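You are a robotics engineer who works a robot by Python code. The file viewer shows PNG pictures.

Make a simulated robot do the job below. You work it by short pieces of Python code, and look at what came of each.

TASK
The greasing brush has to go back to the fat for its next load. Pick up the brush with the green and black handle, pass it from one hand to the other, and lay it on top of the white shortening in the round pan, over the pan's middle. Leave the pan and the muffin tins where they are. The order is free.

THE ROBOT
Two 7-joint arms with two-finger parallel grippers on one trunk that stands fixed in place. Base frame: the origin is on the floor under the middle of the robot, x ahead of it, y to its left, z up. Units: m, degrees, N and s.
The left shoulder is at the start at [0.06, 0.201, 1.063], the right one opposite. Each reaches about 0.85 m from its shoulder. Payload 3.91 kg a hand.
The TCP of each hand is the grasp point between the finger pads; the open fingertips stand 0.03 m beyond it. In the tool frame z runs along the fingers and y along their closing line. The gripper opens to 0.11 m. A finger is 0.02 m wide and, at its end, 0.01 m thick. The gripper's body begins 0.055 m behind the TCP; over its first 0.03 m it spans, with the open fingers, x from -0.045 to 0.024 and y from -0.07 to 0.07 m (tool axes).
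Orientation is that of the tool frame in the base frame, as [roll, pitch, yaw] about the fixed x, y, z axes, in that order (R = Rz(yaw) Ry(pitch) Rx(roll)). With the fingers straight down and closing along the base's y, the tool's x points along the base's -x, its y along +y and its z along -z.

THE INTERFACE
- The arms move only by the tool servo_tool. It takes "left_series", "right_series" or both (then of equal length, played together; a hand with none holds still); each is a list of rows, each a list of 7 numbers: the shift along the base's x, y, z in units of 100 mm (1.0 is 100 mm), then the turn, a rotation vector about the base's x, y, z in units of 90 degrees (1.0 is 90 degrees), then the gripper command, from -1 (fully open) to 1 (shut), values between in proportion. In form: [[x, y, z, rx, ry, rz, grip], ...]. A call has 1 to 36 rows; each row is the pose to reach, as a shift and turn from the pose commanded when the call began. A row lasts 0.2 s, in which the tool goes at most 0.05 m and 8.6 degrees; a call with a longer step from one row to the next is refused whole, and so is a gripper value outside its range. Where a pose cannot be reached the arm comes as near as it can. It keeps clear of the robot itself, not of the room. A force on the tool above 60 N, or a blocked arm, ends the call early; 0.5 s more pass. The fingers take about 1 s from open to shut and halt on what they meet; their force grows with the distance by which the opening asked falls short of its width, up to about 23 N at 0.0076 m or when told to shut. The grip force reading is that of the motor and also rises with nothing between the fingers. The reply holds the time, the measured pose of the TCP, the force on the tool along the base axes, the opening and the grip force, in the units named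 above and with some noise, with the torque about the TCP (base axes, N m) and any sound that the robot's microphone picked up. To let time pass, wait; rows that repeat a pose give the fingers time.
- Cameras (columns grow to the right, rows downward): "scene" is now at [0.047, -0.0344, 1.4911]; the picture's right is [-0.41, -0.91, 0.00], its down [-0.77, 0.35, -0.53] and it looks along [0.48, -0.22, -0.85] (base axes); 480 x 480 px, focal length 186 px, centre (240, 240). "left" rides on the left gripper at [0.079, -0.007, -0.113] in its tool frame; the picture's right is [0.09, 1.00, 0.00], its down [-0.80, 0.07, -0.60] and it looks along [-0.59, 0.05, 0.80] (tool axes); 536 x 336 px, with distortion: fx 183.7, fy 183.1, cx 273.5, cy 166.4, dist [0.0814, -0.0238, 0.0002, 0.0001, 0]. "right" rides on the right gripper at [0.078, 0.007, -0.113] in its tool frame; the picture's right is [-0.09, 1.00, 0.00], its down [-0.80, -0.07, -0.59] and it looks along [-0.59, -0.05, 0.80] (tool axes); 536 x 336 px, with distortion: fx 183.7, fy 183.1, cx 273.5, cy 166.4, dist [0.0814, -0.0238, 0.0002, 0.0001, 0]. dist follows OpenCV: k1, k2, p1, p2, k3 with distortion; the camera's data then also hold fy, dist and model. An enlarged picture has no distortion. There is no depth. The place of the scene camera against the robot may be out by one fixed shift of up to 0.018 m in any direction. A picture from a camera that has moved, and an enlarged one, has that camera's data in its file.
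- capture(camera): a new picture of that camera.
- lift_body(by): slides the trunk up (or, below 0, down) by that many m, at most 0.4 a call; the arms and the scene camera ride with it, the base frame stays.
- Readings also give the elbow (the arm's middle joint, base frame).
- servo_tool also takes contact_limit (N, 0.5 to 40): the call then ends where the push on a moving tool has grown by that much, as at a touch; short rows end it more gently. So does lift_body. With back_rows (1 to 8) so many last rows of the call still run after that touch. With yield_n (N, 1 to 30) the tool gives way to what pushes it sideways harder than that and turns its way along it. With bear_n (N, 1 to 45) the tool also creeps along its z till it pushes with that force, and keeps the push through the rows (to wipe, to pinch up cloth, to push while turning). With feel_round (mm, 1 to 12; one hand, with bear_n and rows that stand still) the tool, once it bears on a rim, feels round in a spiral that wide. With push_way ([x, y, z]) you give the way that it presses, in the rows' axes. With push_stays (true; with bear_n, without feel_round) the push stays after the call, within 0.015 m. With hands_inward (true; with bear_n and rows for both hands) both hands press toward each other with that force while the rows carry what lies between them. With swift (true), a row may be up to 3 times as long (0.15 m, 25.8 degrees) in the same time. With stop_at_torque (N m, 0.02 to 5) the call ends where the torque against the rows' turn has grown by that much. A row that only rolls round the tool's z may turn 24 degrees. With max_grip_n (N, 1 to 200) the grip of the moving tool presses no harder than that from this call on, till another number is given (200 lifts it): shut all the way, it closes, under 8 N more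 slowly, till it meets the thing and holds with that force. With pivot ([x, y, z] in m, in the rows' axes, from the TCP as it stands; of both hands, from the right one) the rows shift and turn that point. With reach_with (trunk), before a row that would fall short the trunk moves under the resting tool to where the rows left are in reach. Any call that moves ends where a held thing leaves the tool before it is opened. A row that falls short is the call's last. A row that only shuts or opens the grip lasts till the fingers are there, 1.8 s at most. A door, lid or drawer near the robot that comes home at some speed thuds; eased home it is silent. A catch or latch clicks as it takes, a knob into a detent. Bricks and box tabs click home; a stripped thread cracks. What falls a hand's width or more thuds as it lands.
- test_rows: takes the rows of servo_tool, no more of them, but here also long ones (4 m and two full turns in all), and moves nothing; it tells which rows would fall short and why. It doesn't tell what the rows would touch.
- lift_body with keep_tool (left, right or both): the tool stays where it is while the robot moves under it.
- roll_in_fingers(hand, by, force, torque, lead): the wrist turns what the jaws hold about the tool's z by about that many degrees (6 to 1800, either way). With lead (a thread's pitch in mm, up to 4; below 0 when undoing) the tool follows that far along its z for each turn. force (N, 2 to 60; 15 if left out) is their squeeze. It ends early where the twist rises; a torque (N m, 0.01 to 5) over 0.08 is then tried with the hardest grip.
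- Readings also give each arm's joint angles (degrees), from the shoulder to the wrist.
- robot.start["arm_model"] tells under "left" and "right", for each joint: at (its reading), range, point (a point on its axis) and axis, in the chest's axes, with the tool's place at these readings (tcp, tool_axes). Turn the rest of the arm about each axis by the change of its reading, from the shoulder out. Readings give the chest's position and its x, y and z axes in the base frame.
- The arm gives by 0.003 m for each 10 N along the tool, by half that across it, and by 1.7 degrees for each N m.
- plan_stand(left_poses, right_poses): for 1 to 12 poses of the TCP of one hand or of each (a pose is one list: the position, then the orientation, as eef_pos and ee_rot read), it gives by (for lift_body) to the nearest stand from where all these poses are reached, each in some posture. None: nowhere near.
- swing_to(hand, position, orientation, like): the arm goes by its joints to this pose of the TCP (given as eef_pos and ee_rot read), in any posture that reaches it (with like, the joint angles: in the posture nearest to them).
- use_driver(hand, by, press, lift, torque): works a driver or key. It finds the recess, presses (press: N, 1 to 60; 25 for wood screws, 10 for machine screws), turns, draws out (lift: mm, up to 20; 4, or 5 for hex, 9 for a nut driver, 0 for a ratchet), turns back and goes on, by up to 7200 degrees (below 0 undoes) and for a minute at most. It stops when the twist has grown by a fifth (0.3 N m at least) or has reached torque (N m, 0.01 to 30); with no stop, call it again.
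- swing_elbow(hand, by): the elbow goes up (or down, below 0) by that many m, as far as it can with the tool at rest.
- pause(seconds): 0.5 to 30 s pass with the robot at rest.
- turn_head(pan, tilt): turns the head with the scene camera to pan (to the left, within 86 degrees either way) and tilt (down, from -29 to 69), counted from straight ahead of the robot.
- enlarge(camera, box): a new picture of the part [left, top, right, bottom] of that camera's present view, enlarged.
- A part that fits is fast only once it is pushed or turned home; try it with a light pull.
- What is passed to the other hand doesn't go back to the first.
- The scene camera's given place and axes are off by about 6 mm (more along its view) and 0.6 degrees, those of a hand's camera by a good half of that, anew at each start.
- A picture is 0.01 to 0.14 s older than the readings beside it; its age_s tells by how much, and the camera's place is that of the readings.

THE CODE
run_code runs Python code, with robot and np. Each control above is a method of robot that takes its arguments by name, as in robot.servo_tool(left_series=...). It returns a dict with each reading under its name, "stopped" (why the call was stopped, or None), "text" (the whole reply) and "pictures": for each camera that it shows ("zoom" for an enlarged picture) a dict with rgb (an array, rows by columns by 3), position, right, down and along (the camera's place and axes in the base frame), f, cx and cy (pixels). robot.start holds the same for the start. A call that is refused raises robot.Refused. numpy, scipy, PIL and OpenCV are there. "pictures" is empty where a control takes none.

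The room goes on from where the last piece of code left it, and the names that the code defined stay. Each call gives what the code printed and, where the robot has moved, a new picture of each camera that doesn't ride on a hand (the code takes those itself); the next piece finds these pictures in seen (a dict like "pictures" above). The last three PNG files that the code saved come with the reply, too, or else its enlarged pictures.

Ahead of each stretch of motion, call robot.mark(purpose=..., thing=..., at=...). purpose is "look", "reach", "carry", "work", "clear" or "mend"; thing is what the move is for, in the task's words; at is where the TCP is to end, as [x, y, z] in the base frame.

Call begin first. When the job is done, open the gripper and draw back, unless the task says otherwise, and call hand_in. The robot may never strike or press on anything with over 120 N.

Request:
begin()

```text
The code runs in /workdir/runs/start0.
t: 0.0
left_eef_pos: [0.463, 0.0868, 1.063]
left_ee_rot: [180.0, -0.1, -179.9]
left_wrist_force: [0.4, 0.4, 0.5]
left_wrist_torque: [-0.03, 0.01, -0.01]
left_width: 0.1098
left_grip_force: 0.1
left_joint angles: [-23.5, 28.5, 0.5, 88.6, -19.5, 72.2, 31.5]
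left_elbow: [0.2091, 0.2439, 1.3638]
right_eef_pos: [0.4306, -0.2926, 1.0989]
right_ee_rot: [179.8, 0.0, 180.0]
right_wrist_force: [0.3, -0.2, -0.9]
right_wrist_torque: [0.0, -0.02, 0.01]
right_width: 0.1102
right_grip_force: 0.1
right_joint angles: [31.3, 13.5, 37.6, 92.3, -28.6, 80.3, 11.4]
right_elbow: [0.126, -0.357, 1.3593]
trunk travel left (down, up): [-0.507, 0.083]
chest position: [0.002, 0.0003, 1.0635]
chest axes: [[1.0, -0.0002, -0.0017], [0.0002, 1.0, 0.0006], [0.0017, -0.0006, 1.0]]
head pan, tilt: [-24.3, 57.9]
at 0 s; pictures: scene
```

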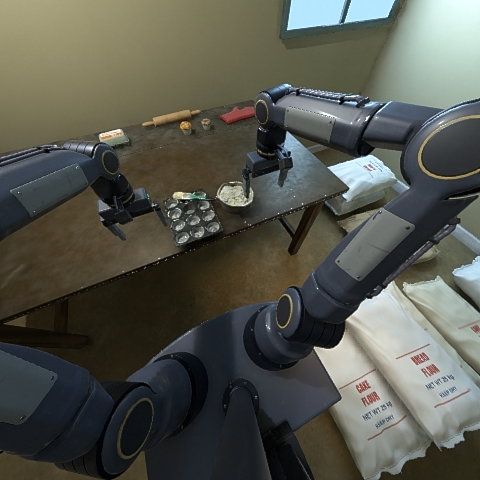

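```python
from PIL import Image
print(robot.start.keys())
print({k:v for k,v in robot.start['pictures']['scene'].items() if k!='rgb'})
print(robot.start['arm_model'])
z=robot.enlarge(camera='scene',box=[150,160,270,260])
Z0=z['pictures']['zoom']
print({k:v for k,v in Z0.items() if k!='rgb'}, Z0['rgb'].shape)
Image.fromarray(Z0['rgb']).save('z0.png')
L0=robot.capture(camera='left')['pictures']['left'];R0=robot.capture(camera='right')['pictures']['right']
Image.fromarray(L0['rgb']).resize((1072,672),Image.LANCZOS).save('l0.png');Image.fromarray(R0['rgb']).resize((1072,672),Image.LANCZOS).save('r0.png')
print({k:v for k,v in L0.items() if k!='rgb'})
print({k:v for k,v in R0.items() if k!='rgb'})
```

```text
dict_keys(['stopped', 'text', 't', 'left_eef_pos', 'left_ee_rot', 'left_wrist_force', 'left_wrist_torque', 'left_width', 'left_grip_force', 'left_joint angles', 'left_elbow', 'right_eef_pos', 'right_ee_rot', 'right_wrist_force', 'right_wrist_torque', 'right_width', 'right_grip_force', 'right_joint angles', 'right_elbow', 'trunk travel left (down, up)', 'chest position', 'chest axes', 'head pan, tilt', 'pictures', 'arm_model'])
{'position': array([ 0.047 , -0.0344,  1.4911]), 'right': array([-4.114e-01, -9.115e-01,  2.000e-04]), 'down': array([-0.773 ,  0.3488, -0.5299]), 'along': array([ 0.4829, -0.2181, -0.8481]), 'f': 186.5, 'cx': 240.0, 'cy': 240.0, 'age_s': 0.082}
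{'left': {'at': [-23.54, 28.54, 0.5, 88.64, -19.48, 72.23, 31.51], 'range': [[-129.0, 129.0], [-84.0, 118.0], [-147.0, 147.0], [2.0, 152.0], [-164.0, 164.0], [-115.0, 115.0], [-172.0, 172.0]], 'point': [[0.0584, 0.1467, -0.1509], [0.0581, 0.202, 0.0002], [0.1024, 0.2144, 0.0906], [0.2057, 0.2434, 0.3015], [0.2868, 0.1937, 0.2713], [0.4592, 0.088, 0.207], [0.4594, 0.088, 0.137]], 'axis': [[-0.0016, 0.3434, 0.9392], [0.3999, 0.861, -0.3141], [-0.4364, -0.1225, -0.8914], [0.4069, 0.8567, -0.317], [-0.8126, 0.498, 0.3028], [0.5228, 0.8525, 0.0009], [-0.0026, 0.0006, 1.0]], 'slides': [False, False, False, False, False, False, False], 'tcp': [0.4597, 0.0879, 0.002], 'tool_axes': [[-1.0, 0.0002, -0.0026], [0.0002, 1.0, -0.0005], [0.0026, -0.0006, -1.0]]}, 'right': {'at': [31.35, 13.53, 37.63, 92.26, -28.59, 80.33, 11.42], 'range': [[-129.0, 129.0], [-84.0, 118.0], [-147.0, 147.0], [2.0, 152.0], [-164.0, 164.0], [-115.0, 115.0], [-172.0, 172.0]], 'point': [[0.0584, -0.1457, -0.1508], [0.0581, -0.2008, 0.0004], [0.0783, -0.2462, 0.0889], [0.1252, -0.352, 0.2952], [0.2217, -0.3326, 0.2787], [0.4269, -0.2913, 0.2436], [0.427, -0.2913, 0.1736]], 'axis': [[0.0016, 0.3424, -0.9396], [0.5198, 0.8024, 0.2933], [0.1983, -0.4473, 0.8721], [-0.0957, 0.8767, 0.4714], [0.9669, 0.1945, -0.1654], [-0.1974, 0.9803, -0.0007], [0.0026, -0.0002, -1.0]], 'slides': [False, False, False, False, False, False, False], 'tcp': [0.4274, -0.2913, 0.0386], 'tool_axes': [[-1.0, 0.0007, -0.0026], [0.0007, 1.0, -0.0002], [0.0026, -0.0002, -1.0]]}}
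{'position': array([ 0.047 , -0.0344,  1.4911]), 'right': array([-4.114e-01, -9.115e-01,  2.000e-04]), 'down': array([-0.773 ,  0.3488, -0.5299]), 'along': array([ 0.4829, -0.2181, -0.8481]), 'f': 745.9, 'cx': 360.0, 'cy': 360.0, 'age_s': 0.082} (480, 480, 3)
{'position': array([0.386 , 0.0789, 1.1772]), 'right': array([-0.0866,  0.9963,  0.0013]), 'down': array([0.8017, 0.0689, 0.5938]), 'along': array([ 0.5915,  0.0525, -0.8046]), 'f': 183.7, 'cx': 273.5, 'cy': 166.4, 'fy': 183.1, 'dist': array([ 0.0814, -0.0238,  0.0002,  0.0001,  0.    ]), 'model': 'radial', 'age_s': 0.091}
{'position': array([ 0.3527, -0.2865,  1.2122]), 'right': array([ 8.94e-02,  9.96e-01, -2.00e-04]), 'down': array([ 0.8015, -0.0719,  0.5936]), 'along': array([ 0.5912, -0.0532, -0.8048]), 'f': 183.7, 'cx': 273.5, 'cy': 166.4, 'fy': 183.1, 'dist': array([ 0.0814, -0.0238,  0.0002,  0.0001,  0.    ]), 'model': 'radial', 'age_s': 0.073}
at 0 s; pictures: z0.png, l0.png, r0.png
```

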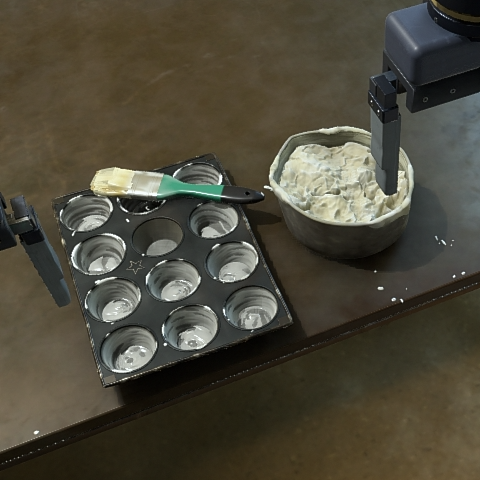

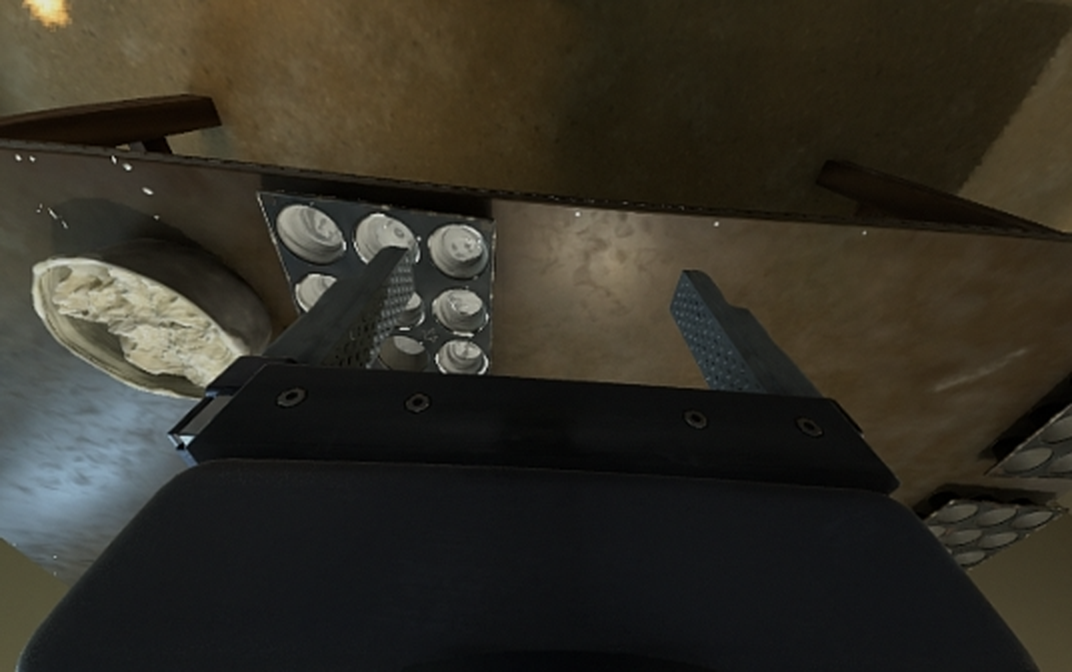

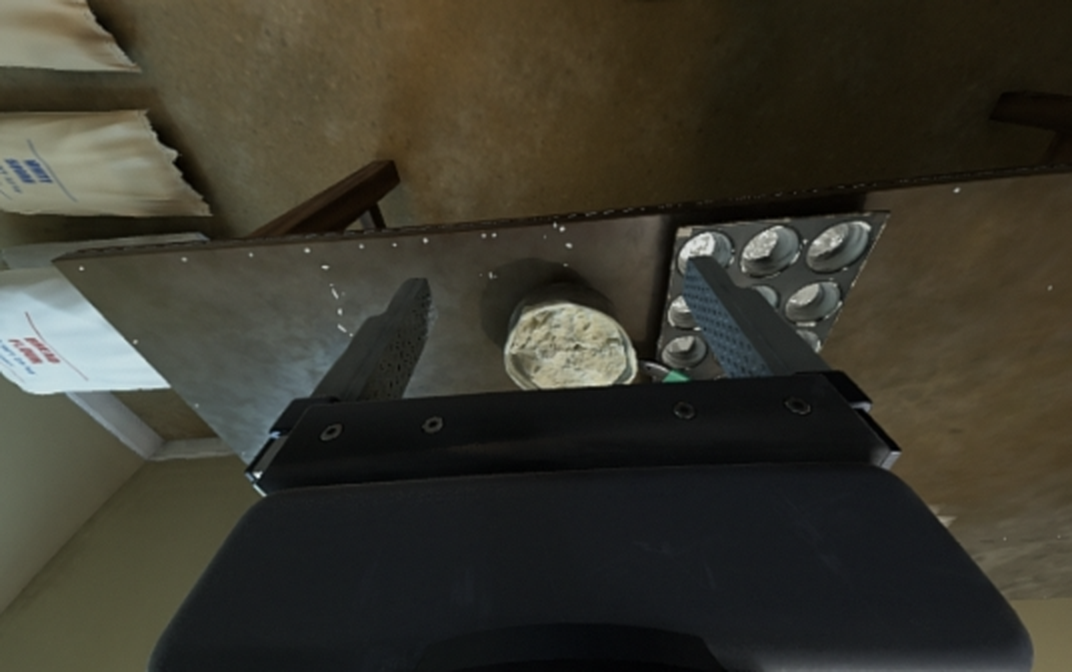

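```python
import cv2
def zoom(cam,box,name,scale=2):
    z=robot.enlarge(camera=cam,box=box)['pictures']['zoom']
    im=Image.fromarray(z['rgb']); im=im.resize((im.width*scale,im.height*scale),Image.LANCZOS); im.save(name)
    print(name,z['rgb'].shape,{k:v for k,v in z.items() if k!='rgb'})
    return z
Z1=zoom('scene',[168,172,220,224],'z1.png')
Z2=zoom('scene',[210,170,260,220],'z2.png')
Z3=zoom('right',[240,90,460,210],'z3.png')
```

```text
z1.png (480, 480, 3) {'position': array([ 0.047 , -0.0344,  1.4911]), 'right': array([-4.114e-01, -9.115e-01,  2.000e-04]), 'down': array([-0.773 ,  0.3488, -0.5299]), 'along': array([ 0.4829, -0.2181, -0.8481]), 'f': 1721.4, 'cx': 664.6, 'cy': 627.7, 'age_s': 0.082}
z2.png (480, 480, 3) {'position': array([ 0.047 , -0.0344,  1.4911]), 'right': array([-4.114e-01, -9.115e-01,  2.000e-04]), 'down': array([-0.773 ,  0.3488, -0.5299]), 'along': array([ 0.4829, -0.2181, -0.8481]), 'f': 1790.2, 'cx': 288.0, 'cy': 672.0, 'age_s': 0.082}
z3.png (332, 536, 3) {'position': array([ 0.3527, -0.2865,  1.2122]), 'right': array([ 8.94e-02,  9.96e-01, -2.00e-04]), 'down': array([ 0.8015, -0.0719,  0.5936]), 'along': array([ 0.5912, -0.0532, -0.8048]), 'f': 468.8, 'cx': 85.1, 'cy': 206.6, 'age_s': 0.073}
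at 0 s; pictures: z1.png, z2.png, z3.png
```

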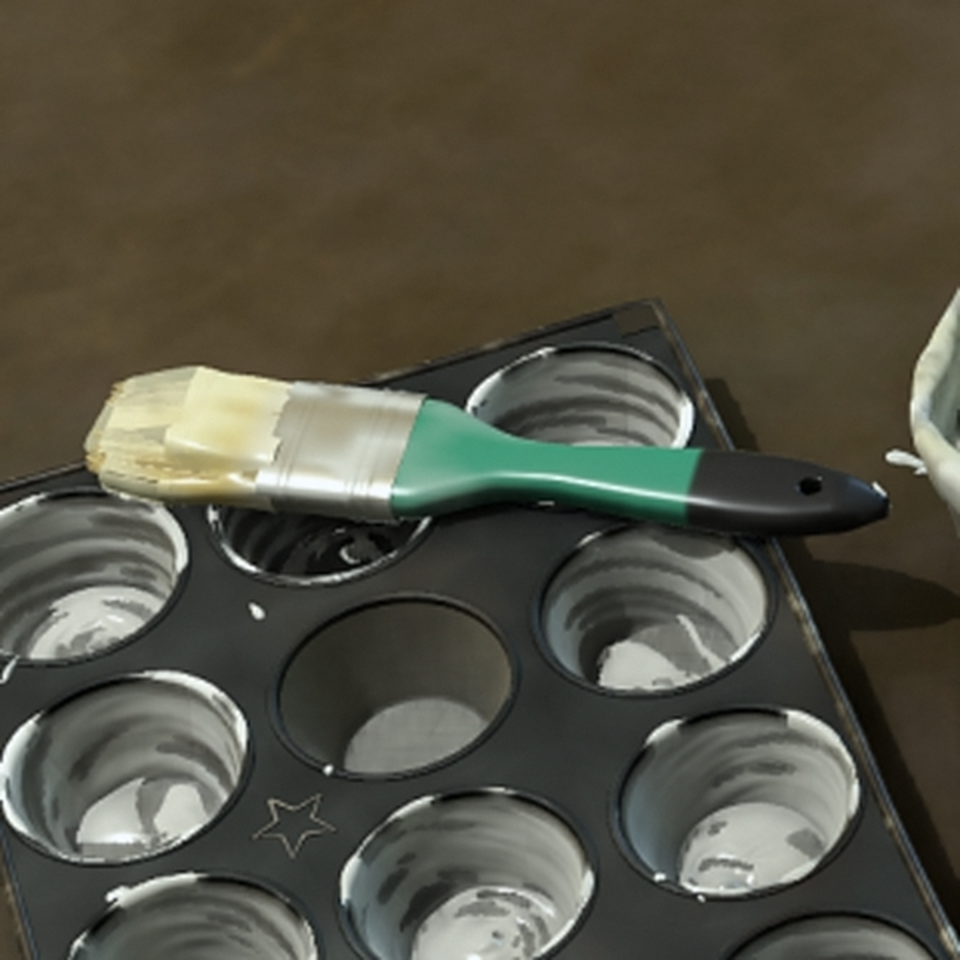

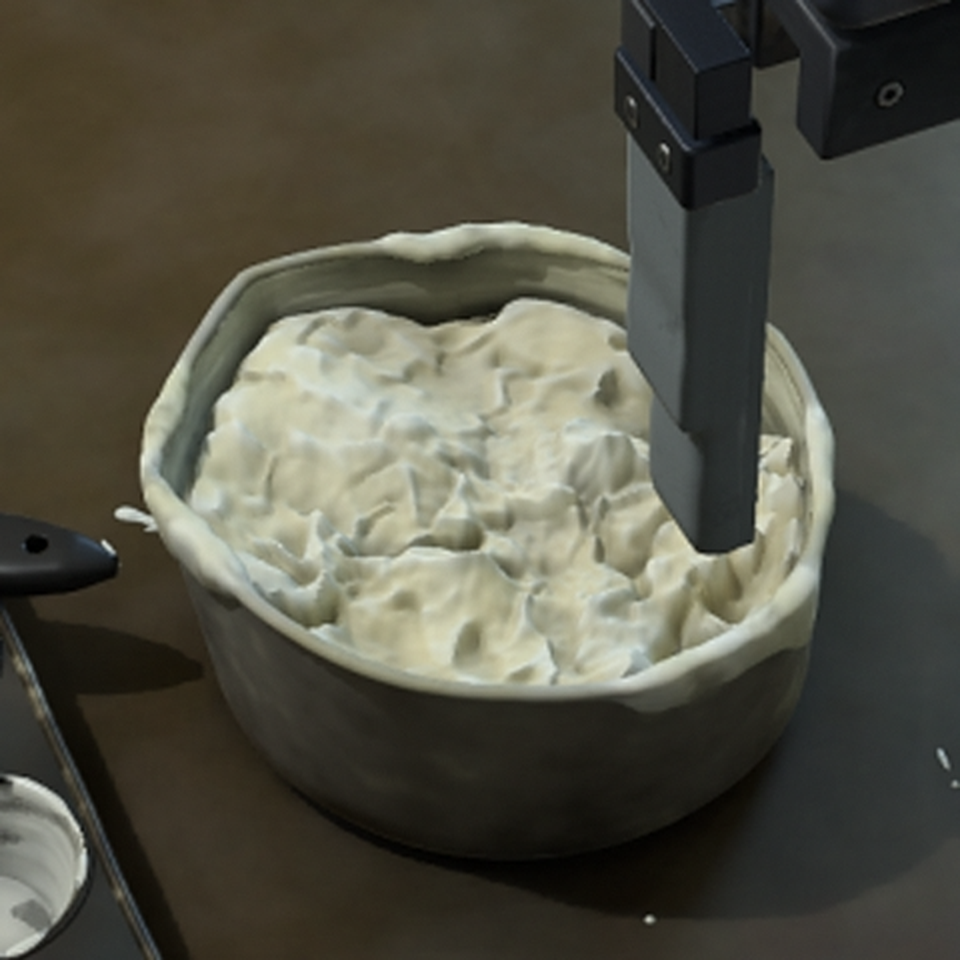

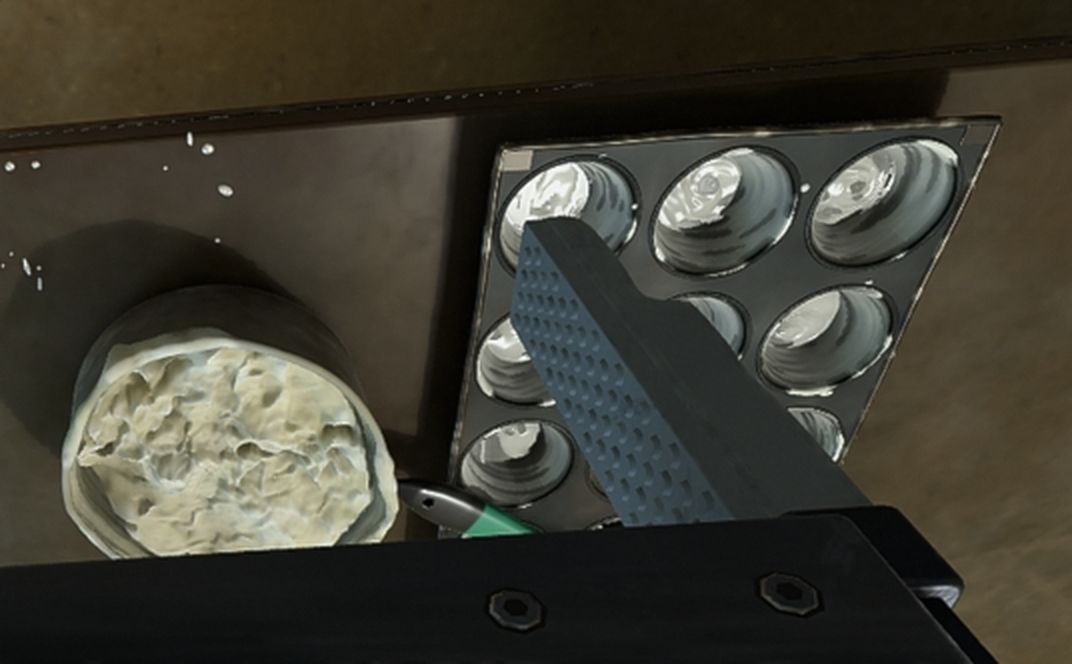

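```python
def ray(P,u,v):
    if 'dist' in P and P.get('dist') is not None:
        K=np.array([[P['f'],0,P['cx']],[0,P['fy'],P['cy']],[0,0,1]])
        x,y=cv2.undistortPoints(np.array([[[u,v]]],float),K,np.array(P['dist'],float))[0,0]
    else:
        x=(u-P['cx'])/P['f'];y=(v-P['cy'])/P['f']
    d=np.array(P['along'])+x*np.array(P['right'])+y*np.array(P['down'])
    return np.array(P['position'],float),d/np.linalg.norm(d)
def tri(*obs):
    A=np.zeros((3,3));b=np.zeros(3);rs=[ray(*o) for o in obs]
    for p,d in rs:
        M=np.eye(3)-np.outer(d,d);A+=M;b+=M@p
    X=np.linalg.solve(A,b)
    return X.round(4),[round(float(np.linalg.norm(np.cross(X-p,d))),4) for p,d in rs]
def atz(P,u,v,z):
    p,d=ray(P,u,v);return p+d*(z-p[2])/d[2]
def proj(P,X):
    d=np.array(X)-P['position'];z=d@P['along'];x=d@P['right']/z;y=d@P['down']/z
    if 'dist' in P:
        k1,k2,p1,p2,k3=P['dist'];r2=x*x+y*y;s=1+k1*r2+k2*r2*r2
        return np.array([P['cx']+P['f']*x*s,P['cy']+P['fy']*y*s])
    return np.array([P['cx']+P['f']*x,P['cy']+P['f']*y])
print('tin NR',tri((Z0,291,323),(Z3,250,73),(L0,129,96)), tri((Z3,250,73),(L0,129,96)))
print('tin NL',tri((Z0,104,386),(Z3,500.5,59),(L0,247,110)),tri((Z3,500.5,59),(L0,247,110)))
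print('hole',tri((Z1,405,242.5),(Z3,214,251)))
print('crumb',tri((Z0,381,288),(Z3,113,95),(L0,74,95)),tri((Z3,113,95),(L0,74,95)))
print('crumb2',tri((Z0,393,300),(Z3,104,74.5),(L0,63.5,83.5)))
Z4=zoom('left',[0,60,260,220],'z4.png')
Z5=zoom('scene',[60,80,360,330],'z5.png')
```

```text
tin NR (array([ 0.5053, -0.1611,  0.8289]), [0.0076, 0.0025, 0.0055]) (array([ 0.5065, -0.1631,  0.834 ]), [0.0007, 0.0007])
tin NL (array([0.512 , 0.0439, 0.8255]), [0.0067, 0.0034, 0.0049]) (array([0.5123, 0.04  , 0.832 ]), [0.0006, 0.0006])
hole (array([ 0.7013, -0.1783,  0.8304]), [0.003, 0.003])
crumb (array([ 0.5236, -0.2765,  0.8055]), [0.0061, 0.0032, 0.0035]) (array([ 0.5247, -0.2766,  0.8101]), [0.0004, 0.0004])
crumb2 (array([ 0.5038, -0.2831,  0.8049]), [0.0074, 0.0033, 0.0046])
z4.png (332, 536, 3) {'position': array([0.386 , 0.0789, 1.1772]), 'right': array([-0.0866,  0.9963,  0.0013]), 'down': array([0.8017, 0.0689, 0.5938]), 'along': array([ 0.5915,  0.0525, -0.8046]), 'f': 386.7, 'cx': 552.9, 'cy': 219.4, 'age_s': 0.091}
z5.png (480, 480, 3) {'position': array([ 0.047 , -0.0344,  1.4911]), 'right': array([-4.114e-01, -9.115e-01,  2.000e-04]), 'down': array([-0.773 ,  0.3488, -0.5299]), 'along': array([ 0.4829, -0.2181, -0.8481]), 'f': 298.4, 'cx': 288.0, 'cy': 296.0, 'age_s': 0.082}
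at 0 s; pictures: z4.png, z5.png
```

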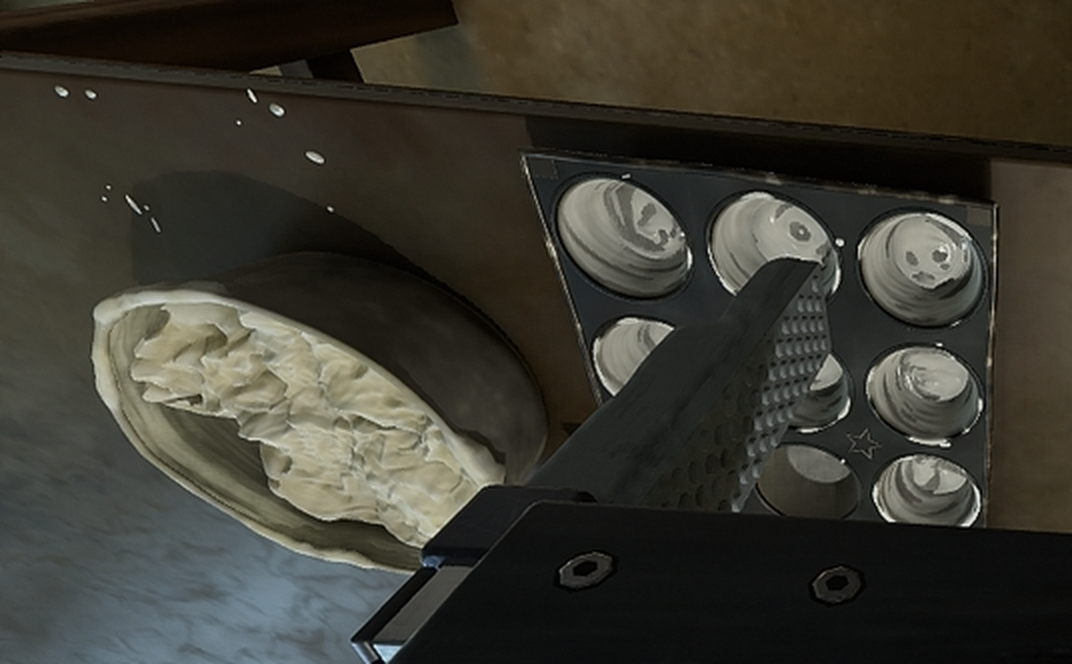

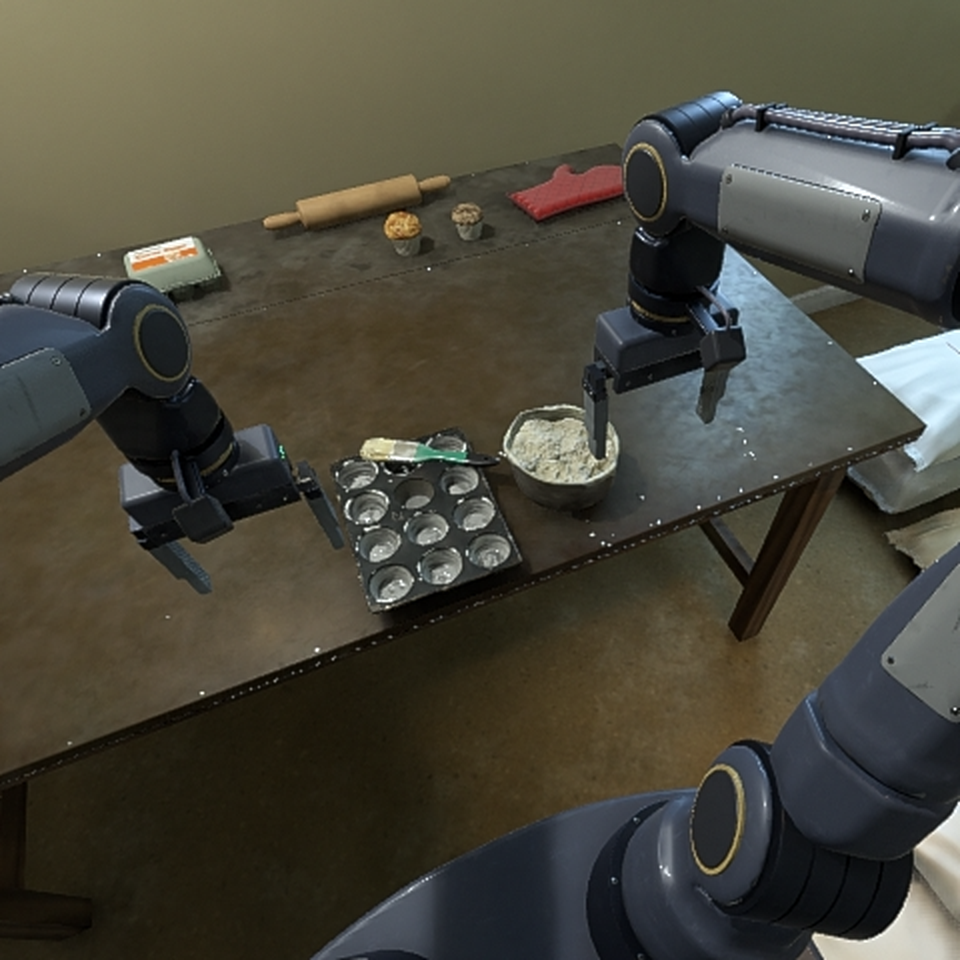

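```python
from scipy.optimize import least_squares
from scipy.spatial.transform import Rotation as Rot
Z6=zoom('scene',[165,215,265,265],'z6.png')
def adj(P,p):
    Q=dict(P);R=Rot.from_rotvec(p[3:6]).as_matrix()
    Q['position']=np.array(P['position'])+p[:3]
    for k in('right','down','along'):Q[k]=R@np.array(P[k])
    return Q
obs={
'c1':[('s',Z0,381,288),('r',Z3,113,95),('l',Z4,157.5,78.5)],
'c2':[('s',Z0,393,300),('r',Z3,104,74.5),('l',Z4,138.5,55)],
'c3':[('s',Z2,325,459),('r',Z3,109,120),('l',Z4,165,104.5)],
'ct':[('s',Z0,166,344),('r',Z3,402.5,94),('l',Z4,420,121)],
'NR':[('s',Z0,292,323),('r',Z3,250,73),('l',Z4,261,75.5)],
'NL':[('s',Z0,104,386),('r',Z3,500.5,59),('l',Z4,499,102)],
'star':[('s',Z1,147.5,412),('l',Z4,432,221.5)],
'hole':[('s',Z1,405,242.5),('r',Z3,214,251)],
}
names=list(obs)
X0=np.concatenate([tri(*[o[1:] for o in obs[n]])[0] for n in names])
def res(p):
    cams={'s':p[:6],'l':p[6:12],'r':p[12:18]};r=[]
    for i,n in enumerate(names):
        X=p[18+3*i:21+3*i]
        for c,P,u,v in obs[n]:
            r+=list((proj(adj(P,cams[c]),X)-[u,v])/P['f']/0.0015)
    # right finger tip near edge mid
    r+=list((proj(adj(Z2,cams['s']),[0.4306-0.01,-0.2926+0.06,1.0989-0.03])-[364,274])/Z2['f']/0.005)
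    r+=list(p[:3]/0.012)+list(p[3:6]/0.008)+list(p[6:9]/0.003)+list(p[9:12]/0.005)+list(p[12:15]/0.003)+list(p[15:18]/0.005)
    return np.array(r)
s=least_squares(res,np.concatenate([np.zeros(18),X0]))
print(s.cost,s.x[:18].round(4).reshape(3,6))
for i,n in enumerate(names):print(n,s.x[18+3*i:21+3*i].round(4))
CS,CL,CR=s.x[:6],s.x[6:12],s.x[12:18]
Z1a=adj(Z1,CS);Z2a=adj(Z2,CS)
for nm,(u,v) in dict(tip=(888,503),hole=(810,485),gb=(692,487),neck=(540,470),ferr=(410,458),ferr2=(270,440),bris=(90,430),f_far=(428,397),f_near=(392,518),gb_far=(700,450),gb_near=(686,526),n_far=(540,441),n_near=(535,502)).items():
    print(nm,atz(Z1a,u/2,v/2,0.842).round(4))
for nm,(u,v) in dict(FR=(657,298)).items(): print(nm,atz(Z1a,u/2,v/2,0.833).round(4))
```

```text
z6.png (480, 480, 3) {'position': array([ 0.047 , -0.0344,  1.4911]), 'right': array([-4.114e-01, -9.115e-01,  2.000e-04]), 'down': array([-0.773 ,  0.3488, -0.5299]), 'along': array([ 0.4829, -0.2181, -0.8481]), 'f': 895.1, 'cx': 360.0, 'cy': 240.0, 'age_s': 0.082}
3.3088120527119607 [[ 0.0066 -0.0052 -0.0015  0.002  -0.0039 -0.002 ]
 [ 0.0002  0.0004 -0.0027  0.0019  0.0017 -0.    ]
 [-0.0022 -0.0005  0.0015 -0.0006  0.0003  0.0011]]
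c1 [ 0.5254 -0.2772  0.8053]
c2 [ 0.5053 -0.284   0.8047]
c3 [ 0.5503 -0.2822  0.8056]
ct [ 0.5349 -0.03    0.832 ]
NR [ 0.5053 -0.1622  0.8309]
NL [0.5116 0.0424 0.83  ]
star [ 0.6499 -0.0297  0.8334]
hole [ 0.6933 -0.1808  0.8428]
tip [ 0.681  -0.1971  0.842 ]
hole [ 0.6954 -0.181   0.842 ]
gb [ 0.7074 -0.153   0.842 ]
neck [ 0.7296 -0.119   0.842 ]
ferr [ 0.7479 -0.0895  0.842 ]
ferr2 [ 0.7694 -0.058   0.842 ]
bris [ 0.7927 -0.0161  0.842 ]
f_far [ 0.7675 -0.1002  0.842 ]
f_near [ 0.7291 -0.0793  0.842 ]
gb_far [ 0.7192 -0.1592  0.842 ]
gb_near [ 0.695  -0.1471  0.842 ]
n_far [ 0.7397 -0.1222  0.842 ]
n_near [ 0.7192 -0.1144  0.842 ]
FR [ 0.788  -0.1688  0.833 ]
at 0 s; pictures: z6.png
```

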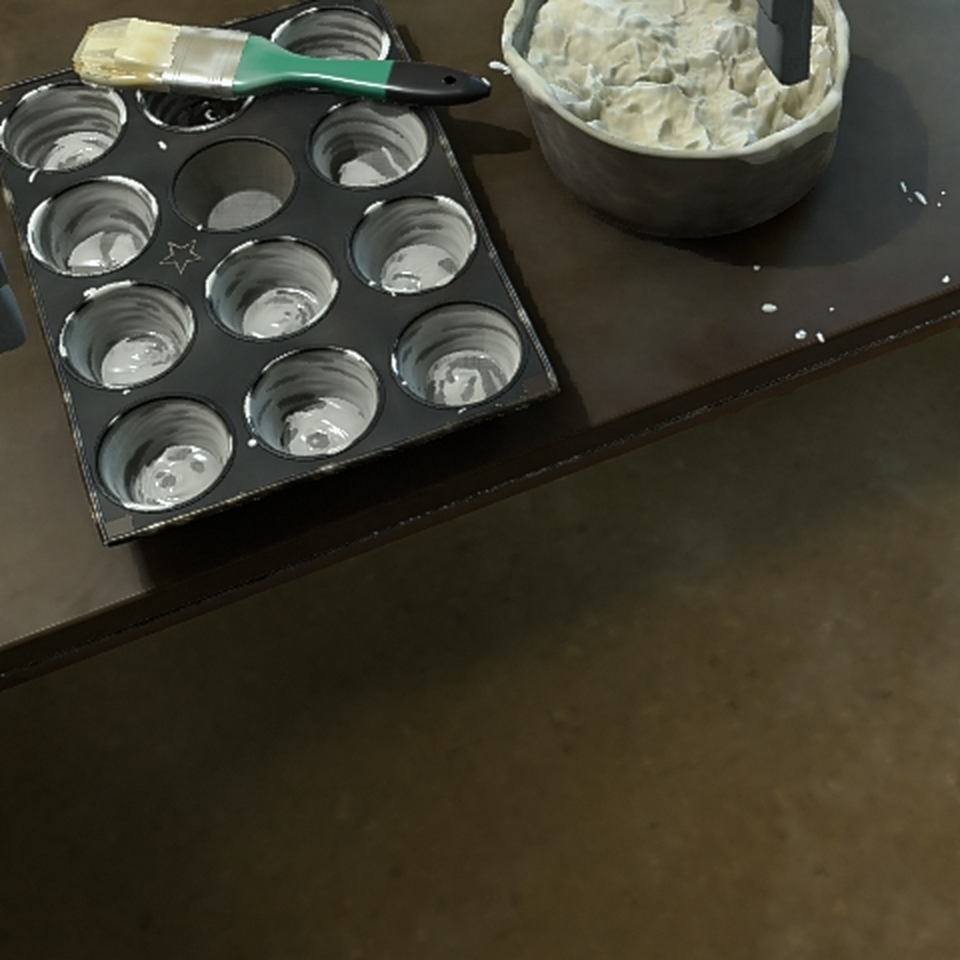

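```python
Z3a=adj(Z3,CR);Z4a=adj(Z4,CL)
rim=[(Z2a,[(150,470),(160,410),(240,280),(320,254),(480,235),(600,255),(790,360),(823,450),(812,560),(740,640),(620,690),(500,692),(400,677),(300,635),(200,550)]),
(Z3a,[(68,480),(80,420),(115,370),(170,346),(230,342),(300,362),(360,410),(390,470),(390,520),(80,525)]),
(Z4a,[(100,320),(140,298),(200,296),(280,320),(360,358),(430,415),(480,465),(102,370),(130,435),(200,490),(280,535),(380,565)])]
def rr(p):
    r=[]
    for P,pts in rim:
        for u,v in pts:
            X=atz(P,u/2,v/2,p[2]);r.append(np.hypot(X[0]-p[0],X[1]-p[1])-p[3])
    return np.array(r)
s2=least_squares(rr,[0.65,-0.29,0.88,0.085]);print(s2.x,rr(s2.x).round(3))
# plane sweep on shortening
def ortho(P,z,cx,cy,half=0.1,n=400):
    xs=np.linspace(cx+half,cx-half,n);ys=np.linspace(cy+half,cy-half,n)
    X,Y=np.meshgrid(xs,ys,indexing='ij');D=np.stack([X,Y,np.full_like(X,z)],-1)-P['position']
    zz=D@P['along'];x=D@P['right']/zz;y=D@P['down']/zz
    if 'dist' in P:
        k1,k2=P['dist'][:2];r2=x*x+y*y;s_=1+k1*r2+k2*r2*r2;u=P['cx']+P['f']*x*s_;v=P['cy']+P['fy']*y*s_
    else:u=P['cx']+P['f']*x;v=P['cy']+P['f']*y
    return cv2.remap(P['rgb'],(u-.5).astype('f4'),(v-.5).astype('f4'),cv2.INTER_CUBIC)
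Z7=robot.enlarge(camera='right',box=[245,140,330,200])['pictures']['zoom'];Z7a=adj(Z7,CR)
cx,cy=s2.x[:2]
zs=np.arange(0.84,0.91,0.002);sc=[]
for z in zs:
    a=cv2.cvtColor(ortho(Z2a,z,cx,cy),cv2.COLOR_RGB2GRAY).astype('f4');b=cv2.cvtColor(ortho(Z7a,z,cx,cy),cv2.COLOR_RGB2GRAY).astype('f4')
    G=lambda x,s:cv2.GaussianBlur(x,(0,0),s)
    a=G(a,1.5)-G(a,8);b=G(b,1.5)-G(b,8)
    sc.append(G(a*b,18)/np.sqrt(G(a*a,18)*G(b*b,18)+1e-3))
sc=np.array(sc);H=zs[sc.argmax(0)]
np.set_printoptions(linewidth=200,suppress=True)
print(H[80:340:30,80:340:30].round(3));print(sc.max(0)[80:340:30,80:340:30].round(2))
Image.fromarray(np.hstack([ortho(Z2a,0.872,cx,cy),ortho(Z7a,0.872,cx,cy),ortho(Z4a,0.872,cx,cy)])).save('o.png')
Image.fromarray(Z7['rgb']).resize((1072,756),Image.LANCZOS).save('z7.png')
Image.fromarray(ortho(adj(Z0,CS),0.838,0.68,-0.14,0.25,1000)).save('o2.png')
```

```text
[ 0.64406404 -0.28515546  0.87546026  0.07879497] [ 0.005  0.005  0.01   0.005 -0.002 -0.005 -0.001 -0.001  0.003  0.004
  0.003 -0.002 -0.003 -0.004 -0.002 -0.002  0.     0.005  0.005  0.002
 -0.003 -0.006 -0.003  0.004 -0.002  0.004  0.004  0.002 -0.002 -0.004
 -0.006  0.001 -0.001 -0.    -0.006 -0.005  0.   ]
[[0.86  0.86  0.858 0.856 0.85  0.848 0.86  0.86  0.858]
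 [0.862 0.86  0.86  0.858 0.854 0.85  0.85  0.86  0.858]
 [0.862 0.856 0.858 0.86  0.856 0.852 0.852 0.85  0.848]
 [0.908 0.856 0.854 0.854 0.854 0.854 0.856 0.856 0.854]
 [0.91  0.856 0.856 0.854 0.854 0.856 0.858 0.886 0.864]
 [0.856 0.856 0.854 0.854 0.852 0.852 0.852 0.884 0.868]
 [0.86  0.86  0.852 0.852 0.852 0.852 0.852 0.874 0.872]
 [0.874 0.872 0.862 0.854 0.854 0.854 0.852 0.848 0.874]
 [0.872 0.872 0.872 0.872 0.868 0.864 0.858 0.854 0.876]]
[[0.25 0.24 0.11 0.25 0.3  0.38 0.4  0.46 0.17]
 [0.52 0.57 0.38 0.48 0.49 0.65 0.66 0.64 0.32]
 [0.4  0.66 0.69 0.75 0.69 0.7  0.7  0.71 0.36]
 [0.34 0.66 0.71 0.77 0.8  0.7  0.51 0.41 0.15]
 [0.43 0.71 0.77 0.8  0.83 0.74 0.5  0.22 0.29]
 [0.42 0.65 0.79 0.76 0.82 0.84 0.55 0.17 0.47]
 [0.32 0.34 0.62 0.86 0.89 0.9  0.69 0.28 0.64]
 [0.53 0.46 0.15 0.52 0.64 0.68 0.63 0.58 0.74]
 [0.89 0.86 0.6  0.27 0.36 0.43 0.35 0.53 0.77]]
at 0 s; pictures: o.png, z7.png, o2.png
```

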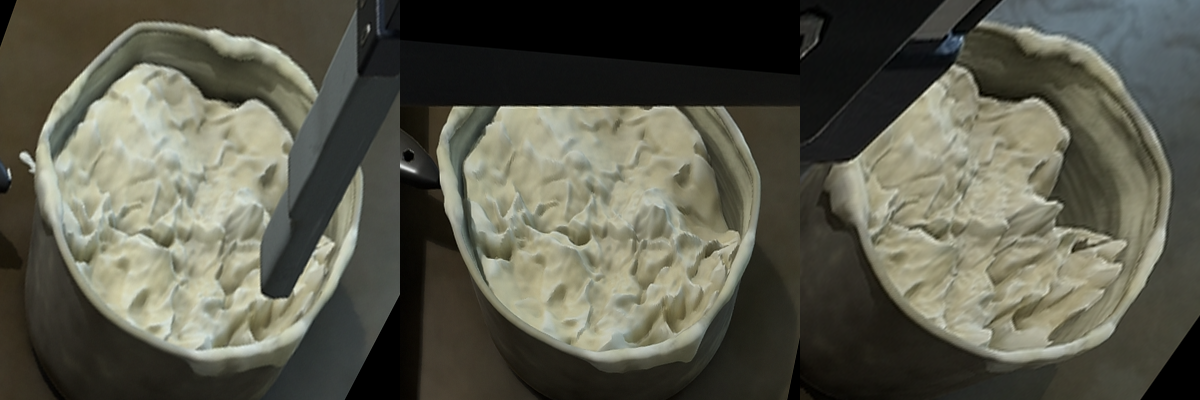

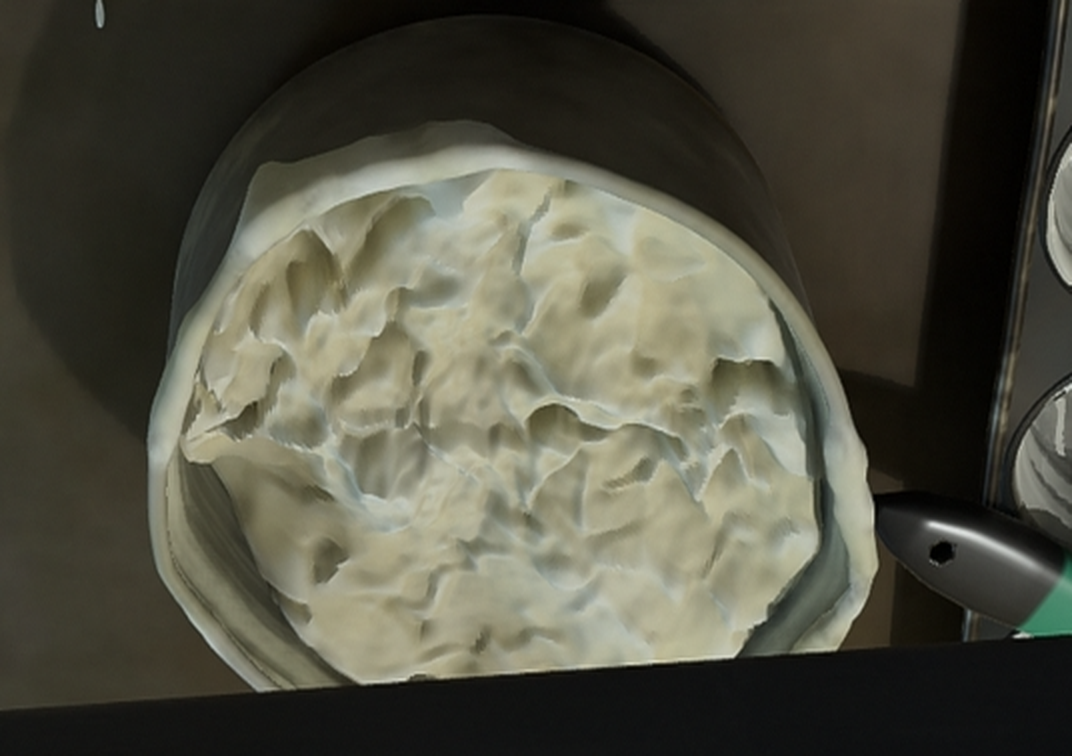

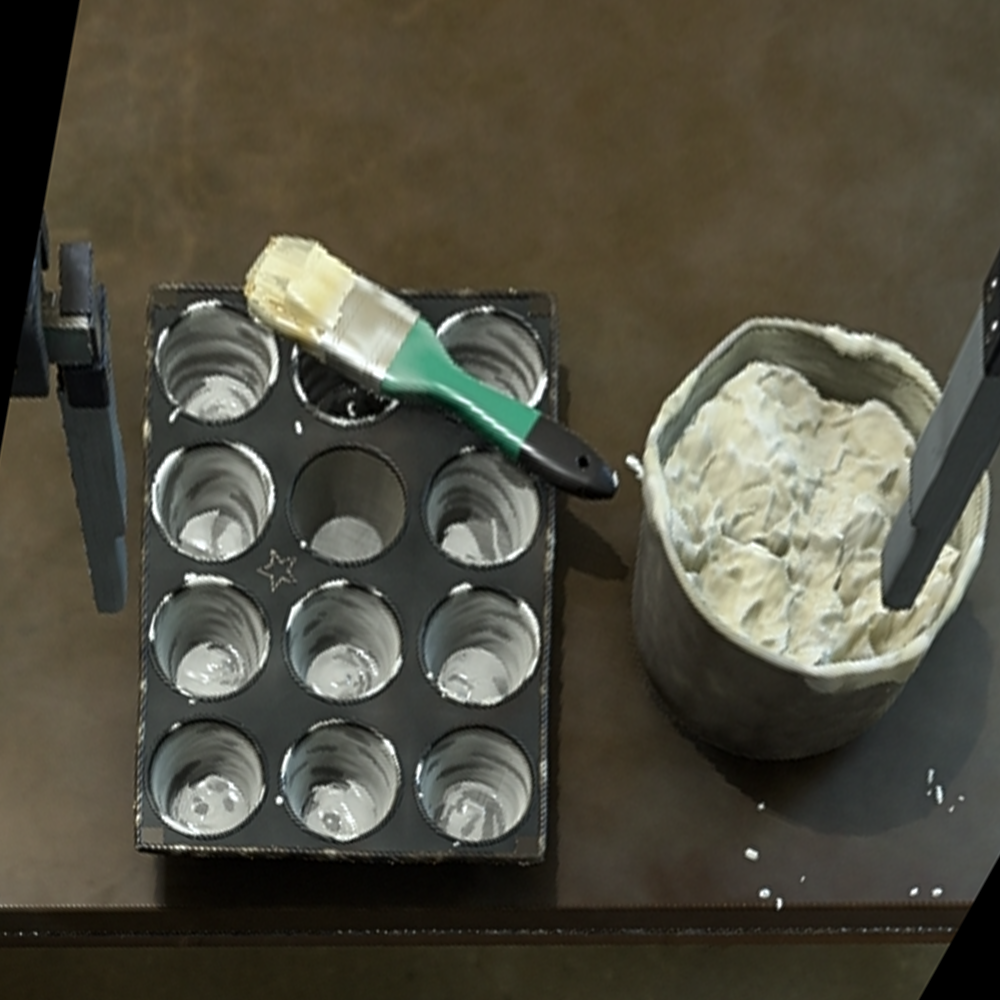

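```python
from scipy.spatial.transform import Slerp
ST=dict(robot.start)
def upd(r):
    global ST
    ST={**ST,**{k:v for k,v in r.items() if k!='pictures'}};return r
def cur(h): return np.array(ST[h+'_eef_pos'],float),Rot.from_euler('xyz',ST[h+'_ee_rot'],degrees=True)
def toolR(head,lean):
    # tool x (camera side) toward heading; body leans the same way
    a=np.radians(head);t=np.radians(lean);h=np.array([np.cos(a),np.sin(a),0]);up=np.array([0,0,1.])
    z=-up*np.cos(t)-h*np.sin(t);x=h*np.cos(t)-up*np.sin(t)
    return Rot.from_matrix(np.stack([x,np.cross(z,x),z],1))
def G(w): return float(np.clip(1-2*w/0.11,-1,1))
def bez(pts,t):
    pts=[np.array(p,float) for p in pts]
    while len(pts)>1: pts=[a*(1-t)+b*t for a,b in zip(pts[:-1],pts[1:])]
    return pts[0]
def ease(t): t=np.clip(t,0,1);return t*t*(3-2*t)
def rows(h,ctrl,R1,g0,g1,n,rspan=(0,1),gspan=(0,1),pspan=(0,1)):
    p0,R0=cur(h);rv=(R1*R0.inv()).as_rotvec();out=[]
    for i in range(1,n+1):
        t=i/n;p=bez([p0]+list(ctrl),ease((t-pspan[0])/(pspan[1]-pspan[0])))
        r=rv*ease((t-rspan[0])/(rspan[1]-rspan[0]));g=g0+(g1-g0)*np.clip((t-gspan[0])/(gspan[1]-gspan[0]),0,1)
        out.append([*((p-p0)*10),*(r/(np.pi/2)),g])
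    a=np.vstack([np.zeros(7),out]);d=np.diff(a,axis=0)
    print(h,'max step',(np.linalg.norm(d[:,:3],axis=1).max()/10).round(4),(np.linalg.norm(d[:,3:6],axis=1).max()*90).round(2))
    return [[float(x) for x in r] for r in out]
def rel(h,p,R,g):
    p0,R0=cur(h);return [float(x) for x in [*((np.array(p)-p0)*10),*((R*R0.inv()).as_rotvec()/(np.pi/2)),g]]
def pose(p,R): return [float(x) for x in [*p,*R.as_euler('xyz',degrees=True)]]
def hv(a): return np.array([np.cos(np.radians(a)),np.sin(np.radians(a)),0])
ez=np.array([0,0,1.])
tip=np.array([0.683,-0.198,0.839]);u=hv(58.3)
Rp=toolR(238.3,18);gp=tip+0.08*u;Pp=gp-0.024*Rp.apply(ez)
# handover
hh=100;gh=np.array([0.56,-0.09,0.98]);Rh=toolR(hh+180,18);Ph=gh-0.024*Rh.apply(ez)
Rl=toolR(hh,37);Pl=gh+0.064*hv(hh)-0.02*Rl.apply(ez)
Rq=toolR(135,45);Pq=np.array([0.644,-0.285,0.875])-0.005*hv(135)-0.02*Rq.apply(ez)
print(Pp,Ph,Pl,Pq)
print(robot.plan_stand(left_poses=[pose(Pl,Rl),pose(Pq,Rq)],right_poses=[pose(Pp,Rp),pose(Ph,Rh)])['text'])
pl0,Rl0=cur('left')
Rs=[rel('right',Pp-0.07*Rp.apply(ez),Rp,0),rel('right',Pp,Rp,0),rel('right',Pp+[0,0,0.06],Rp,0.6),rel('right',Ph,Rh,0.6),rel('right',Ph,Rh,0.6),rel('right',Ph-0.08*Rh.apply(ez),Rh,0),rel('right',[0.45,-0.42,1.1],toolR(240,10),0),rel('right',[0.45,-0.42,1.1],toolR(240,10),0)]
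Ls=[rel('left',pl0,Rl0,-1)]*3+[rel('left',Pl-0.07*Rl.apply(ez),Rl,-.3),rel('left',Pl,Rl,-.3),rel('left',Pl,Rl,.3),rel('left',Pq+[0,0,0.06],Rq,.3),rel('left',Pq,Rq,.3)]
print(robot.test_rows(left_series=Ls,right_series=Rs)['text'])
# pan base circle
base=[(Z2a,[(260,770),(320,815),(400,846),(500,859),(600,848),(700,808),(770,745)]),(Z7a,[(250,130),(320,68),(400,29),(490,15),(580,30),(660,72),(720,125)])]
def rb(p): return [np.hypot(*(atz(P,u_*P['rgb'].shape[1]/(960 if P is Z2a else 1072),v*P['rgb'].shape[0]/(960 if P is Z2a else 756),0.808)[:2]-p[:2]))-p[2] for P,pts in base for u_,v in pts]
s3=least_squares(rb,[0.64,-0.28,0.07]);print(s3.x,np.round(rb(s3.x),4),Z7['rgb'].shape)
```

```text
[ 0.72114062 -0.13624507  0.86182536] [ 0.56128785 -0.09730374  1.00282536] [ 0.54679643 -0.01511886  0.99597271] [ 0.63753553 -0.27853553  0.88914214]
by: None
every row is in reach
[ 0.65065181 -0.28888848  0.07728892] [ 0.001   0.0008  0.0003  0.      0.0002  0.0006  0.0004 -0.0012 -0.0003  0.0007  0.0009  0.0001 -0.0015 -0.0021] (332, 536, 3)
at 0 s; pictures: scene
```

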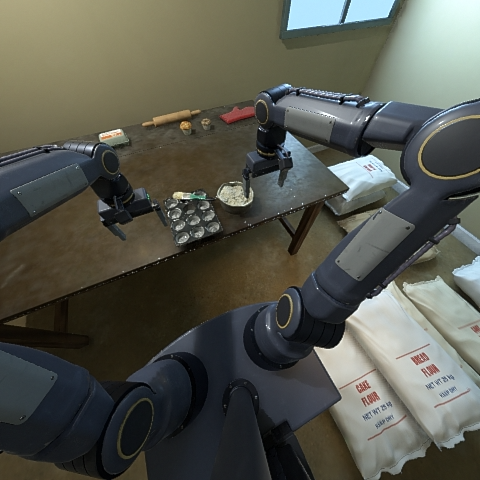

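```python
for k,p in (('left_poses',pose(Pl,Rl)),('left_poses',pose(Pq,Rq)),('right_poses',pose(Pp,Rp)),('right_poses',pose(Ph,Rh))):
    print(k,robot.plan_stand(**{k:[p]})['text'])
pre=Pp-0.055*Rp.apply(ez)
rs=rows('right',[pre-0.13*Rp.apply(ez)+[-0.02,0,0],pre],Rp,-1,G(0.052),16,rspan=(0,0.9),gspan=(0.1,0.8))
t=robot.test_rows(right_series=rs)['text'];print(t)
if 'every row' in t:
    robot.mark(purpose='reach',thing='brush with the green and black handle',at=[float(x) for x in Pp])
    r=upd(robot.servo_tool(right_series=rs));print(r['text'])
    R1=robot.capture(camera='right')['pictures']['right']
    Image.fromarray(R1['rgb']).resize((1072,672),Image.LANCZOS).save('r1.png')
    Z8=zoom('right',[170,60,380,200],'z8.png')
```

```text
left_poses by: 0.0
left_poses by: 0.0
right_poses by: None
right_poses by: 0.0
right max step 0.0371 6.31
every row is in reach
t: 4.3
left_eef_pos: [0.4632, 0.0869, 1.0634]
left_ee_rot: [180.0, -0.1, -179.9]
left_wrist_force: [0.2, -0.4, -0.5]
left_wrist_torque: [-0.03, 0.01, -0.02]
left_width: 0.1098
left_grip_force: 0.0
left_joint angles: [-23.6, 28.4, 0.5, 88.6, -19.5, 72.4, 31.6]
left_elbow: [0.2062, 0.2433, 1.3626]
right_eef_pos: [0.7099, -0.1506, 0.9156]
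right_ee_rot: [-179.9, 18.1, -121.9]
right_wrist_force: [-0.7, -0.2, 0.3]
right_wrist_torque: [0.02, 0.0, 0.02]
right_width: 0.0518
right_grip_force: 0.0
right_joint angles: [10.3, 71.8, 40.8, 37.2, -46.3, 71.0, -44.5]
right_elbow: [0.3746, -0.2932, 1.1393]
right joints allow a turn about the tool's z of: [230.0, -130.0]
trunk travel left (down, up): [-0.507, 0.083]
chest position: [0.0034, 0.0003, 1.0631]
chest axes: [[1.0, 0.0, -0.0025], [0.0, 1.0, 0.0003], [0.0025, -0.0003, 1.0]]
head pan, tilt: [-24.3, 57.9]
z8.png (332, 536, 3) {'position': array([ 0.6479, -0.2394,  0.9978]), 'right': array([-0.8012,  0.5978,  0.0264]), 'down': array([0.3639, 0.4516, 0.8146]), 'along': array([ 0.4751,  0.6623, -0.5794]), 'f': 442.0, 'cx': 264.5, 'cy': 250.8, 'age_s': 0.07}
at 4 s; pictures: scene, r1.png, z8.png
```

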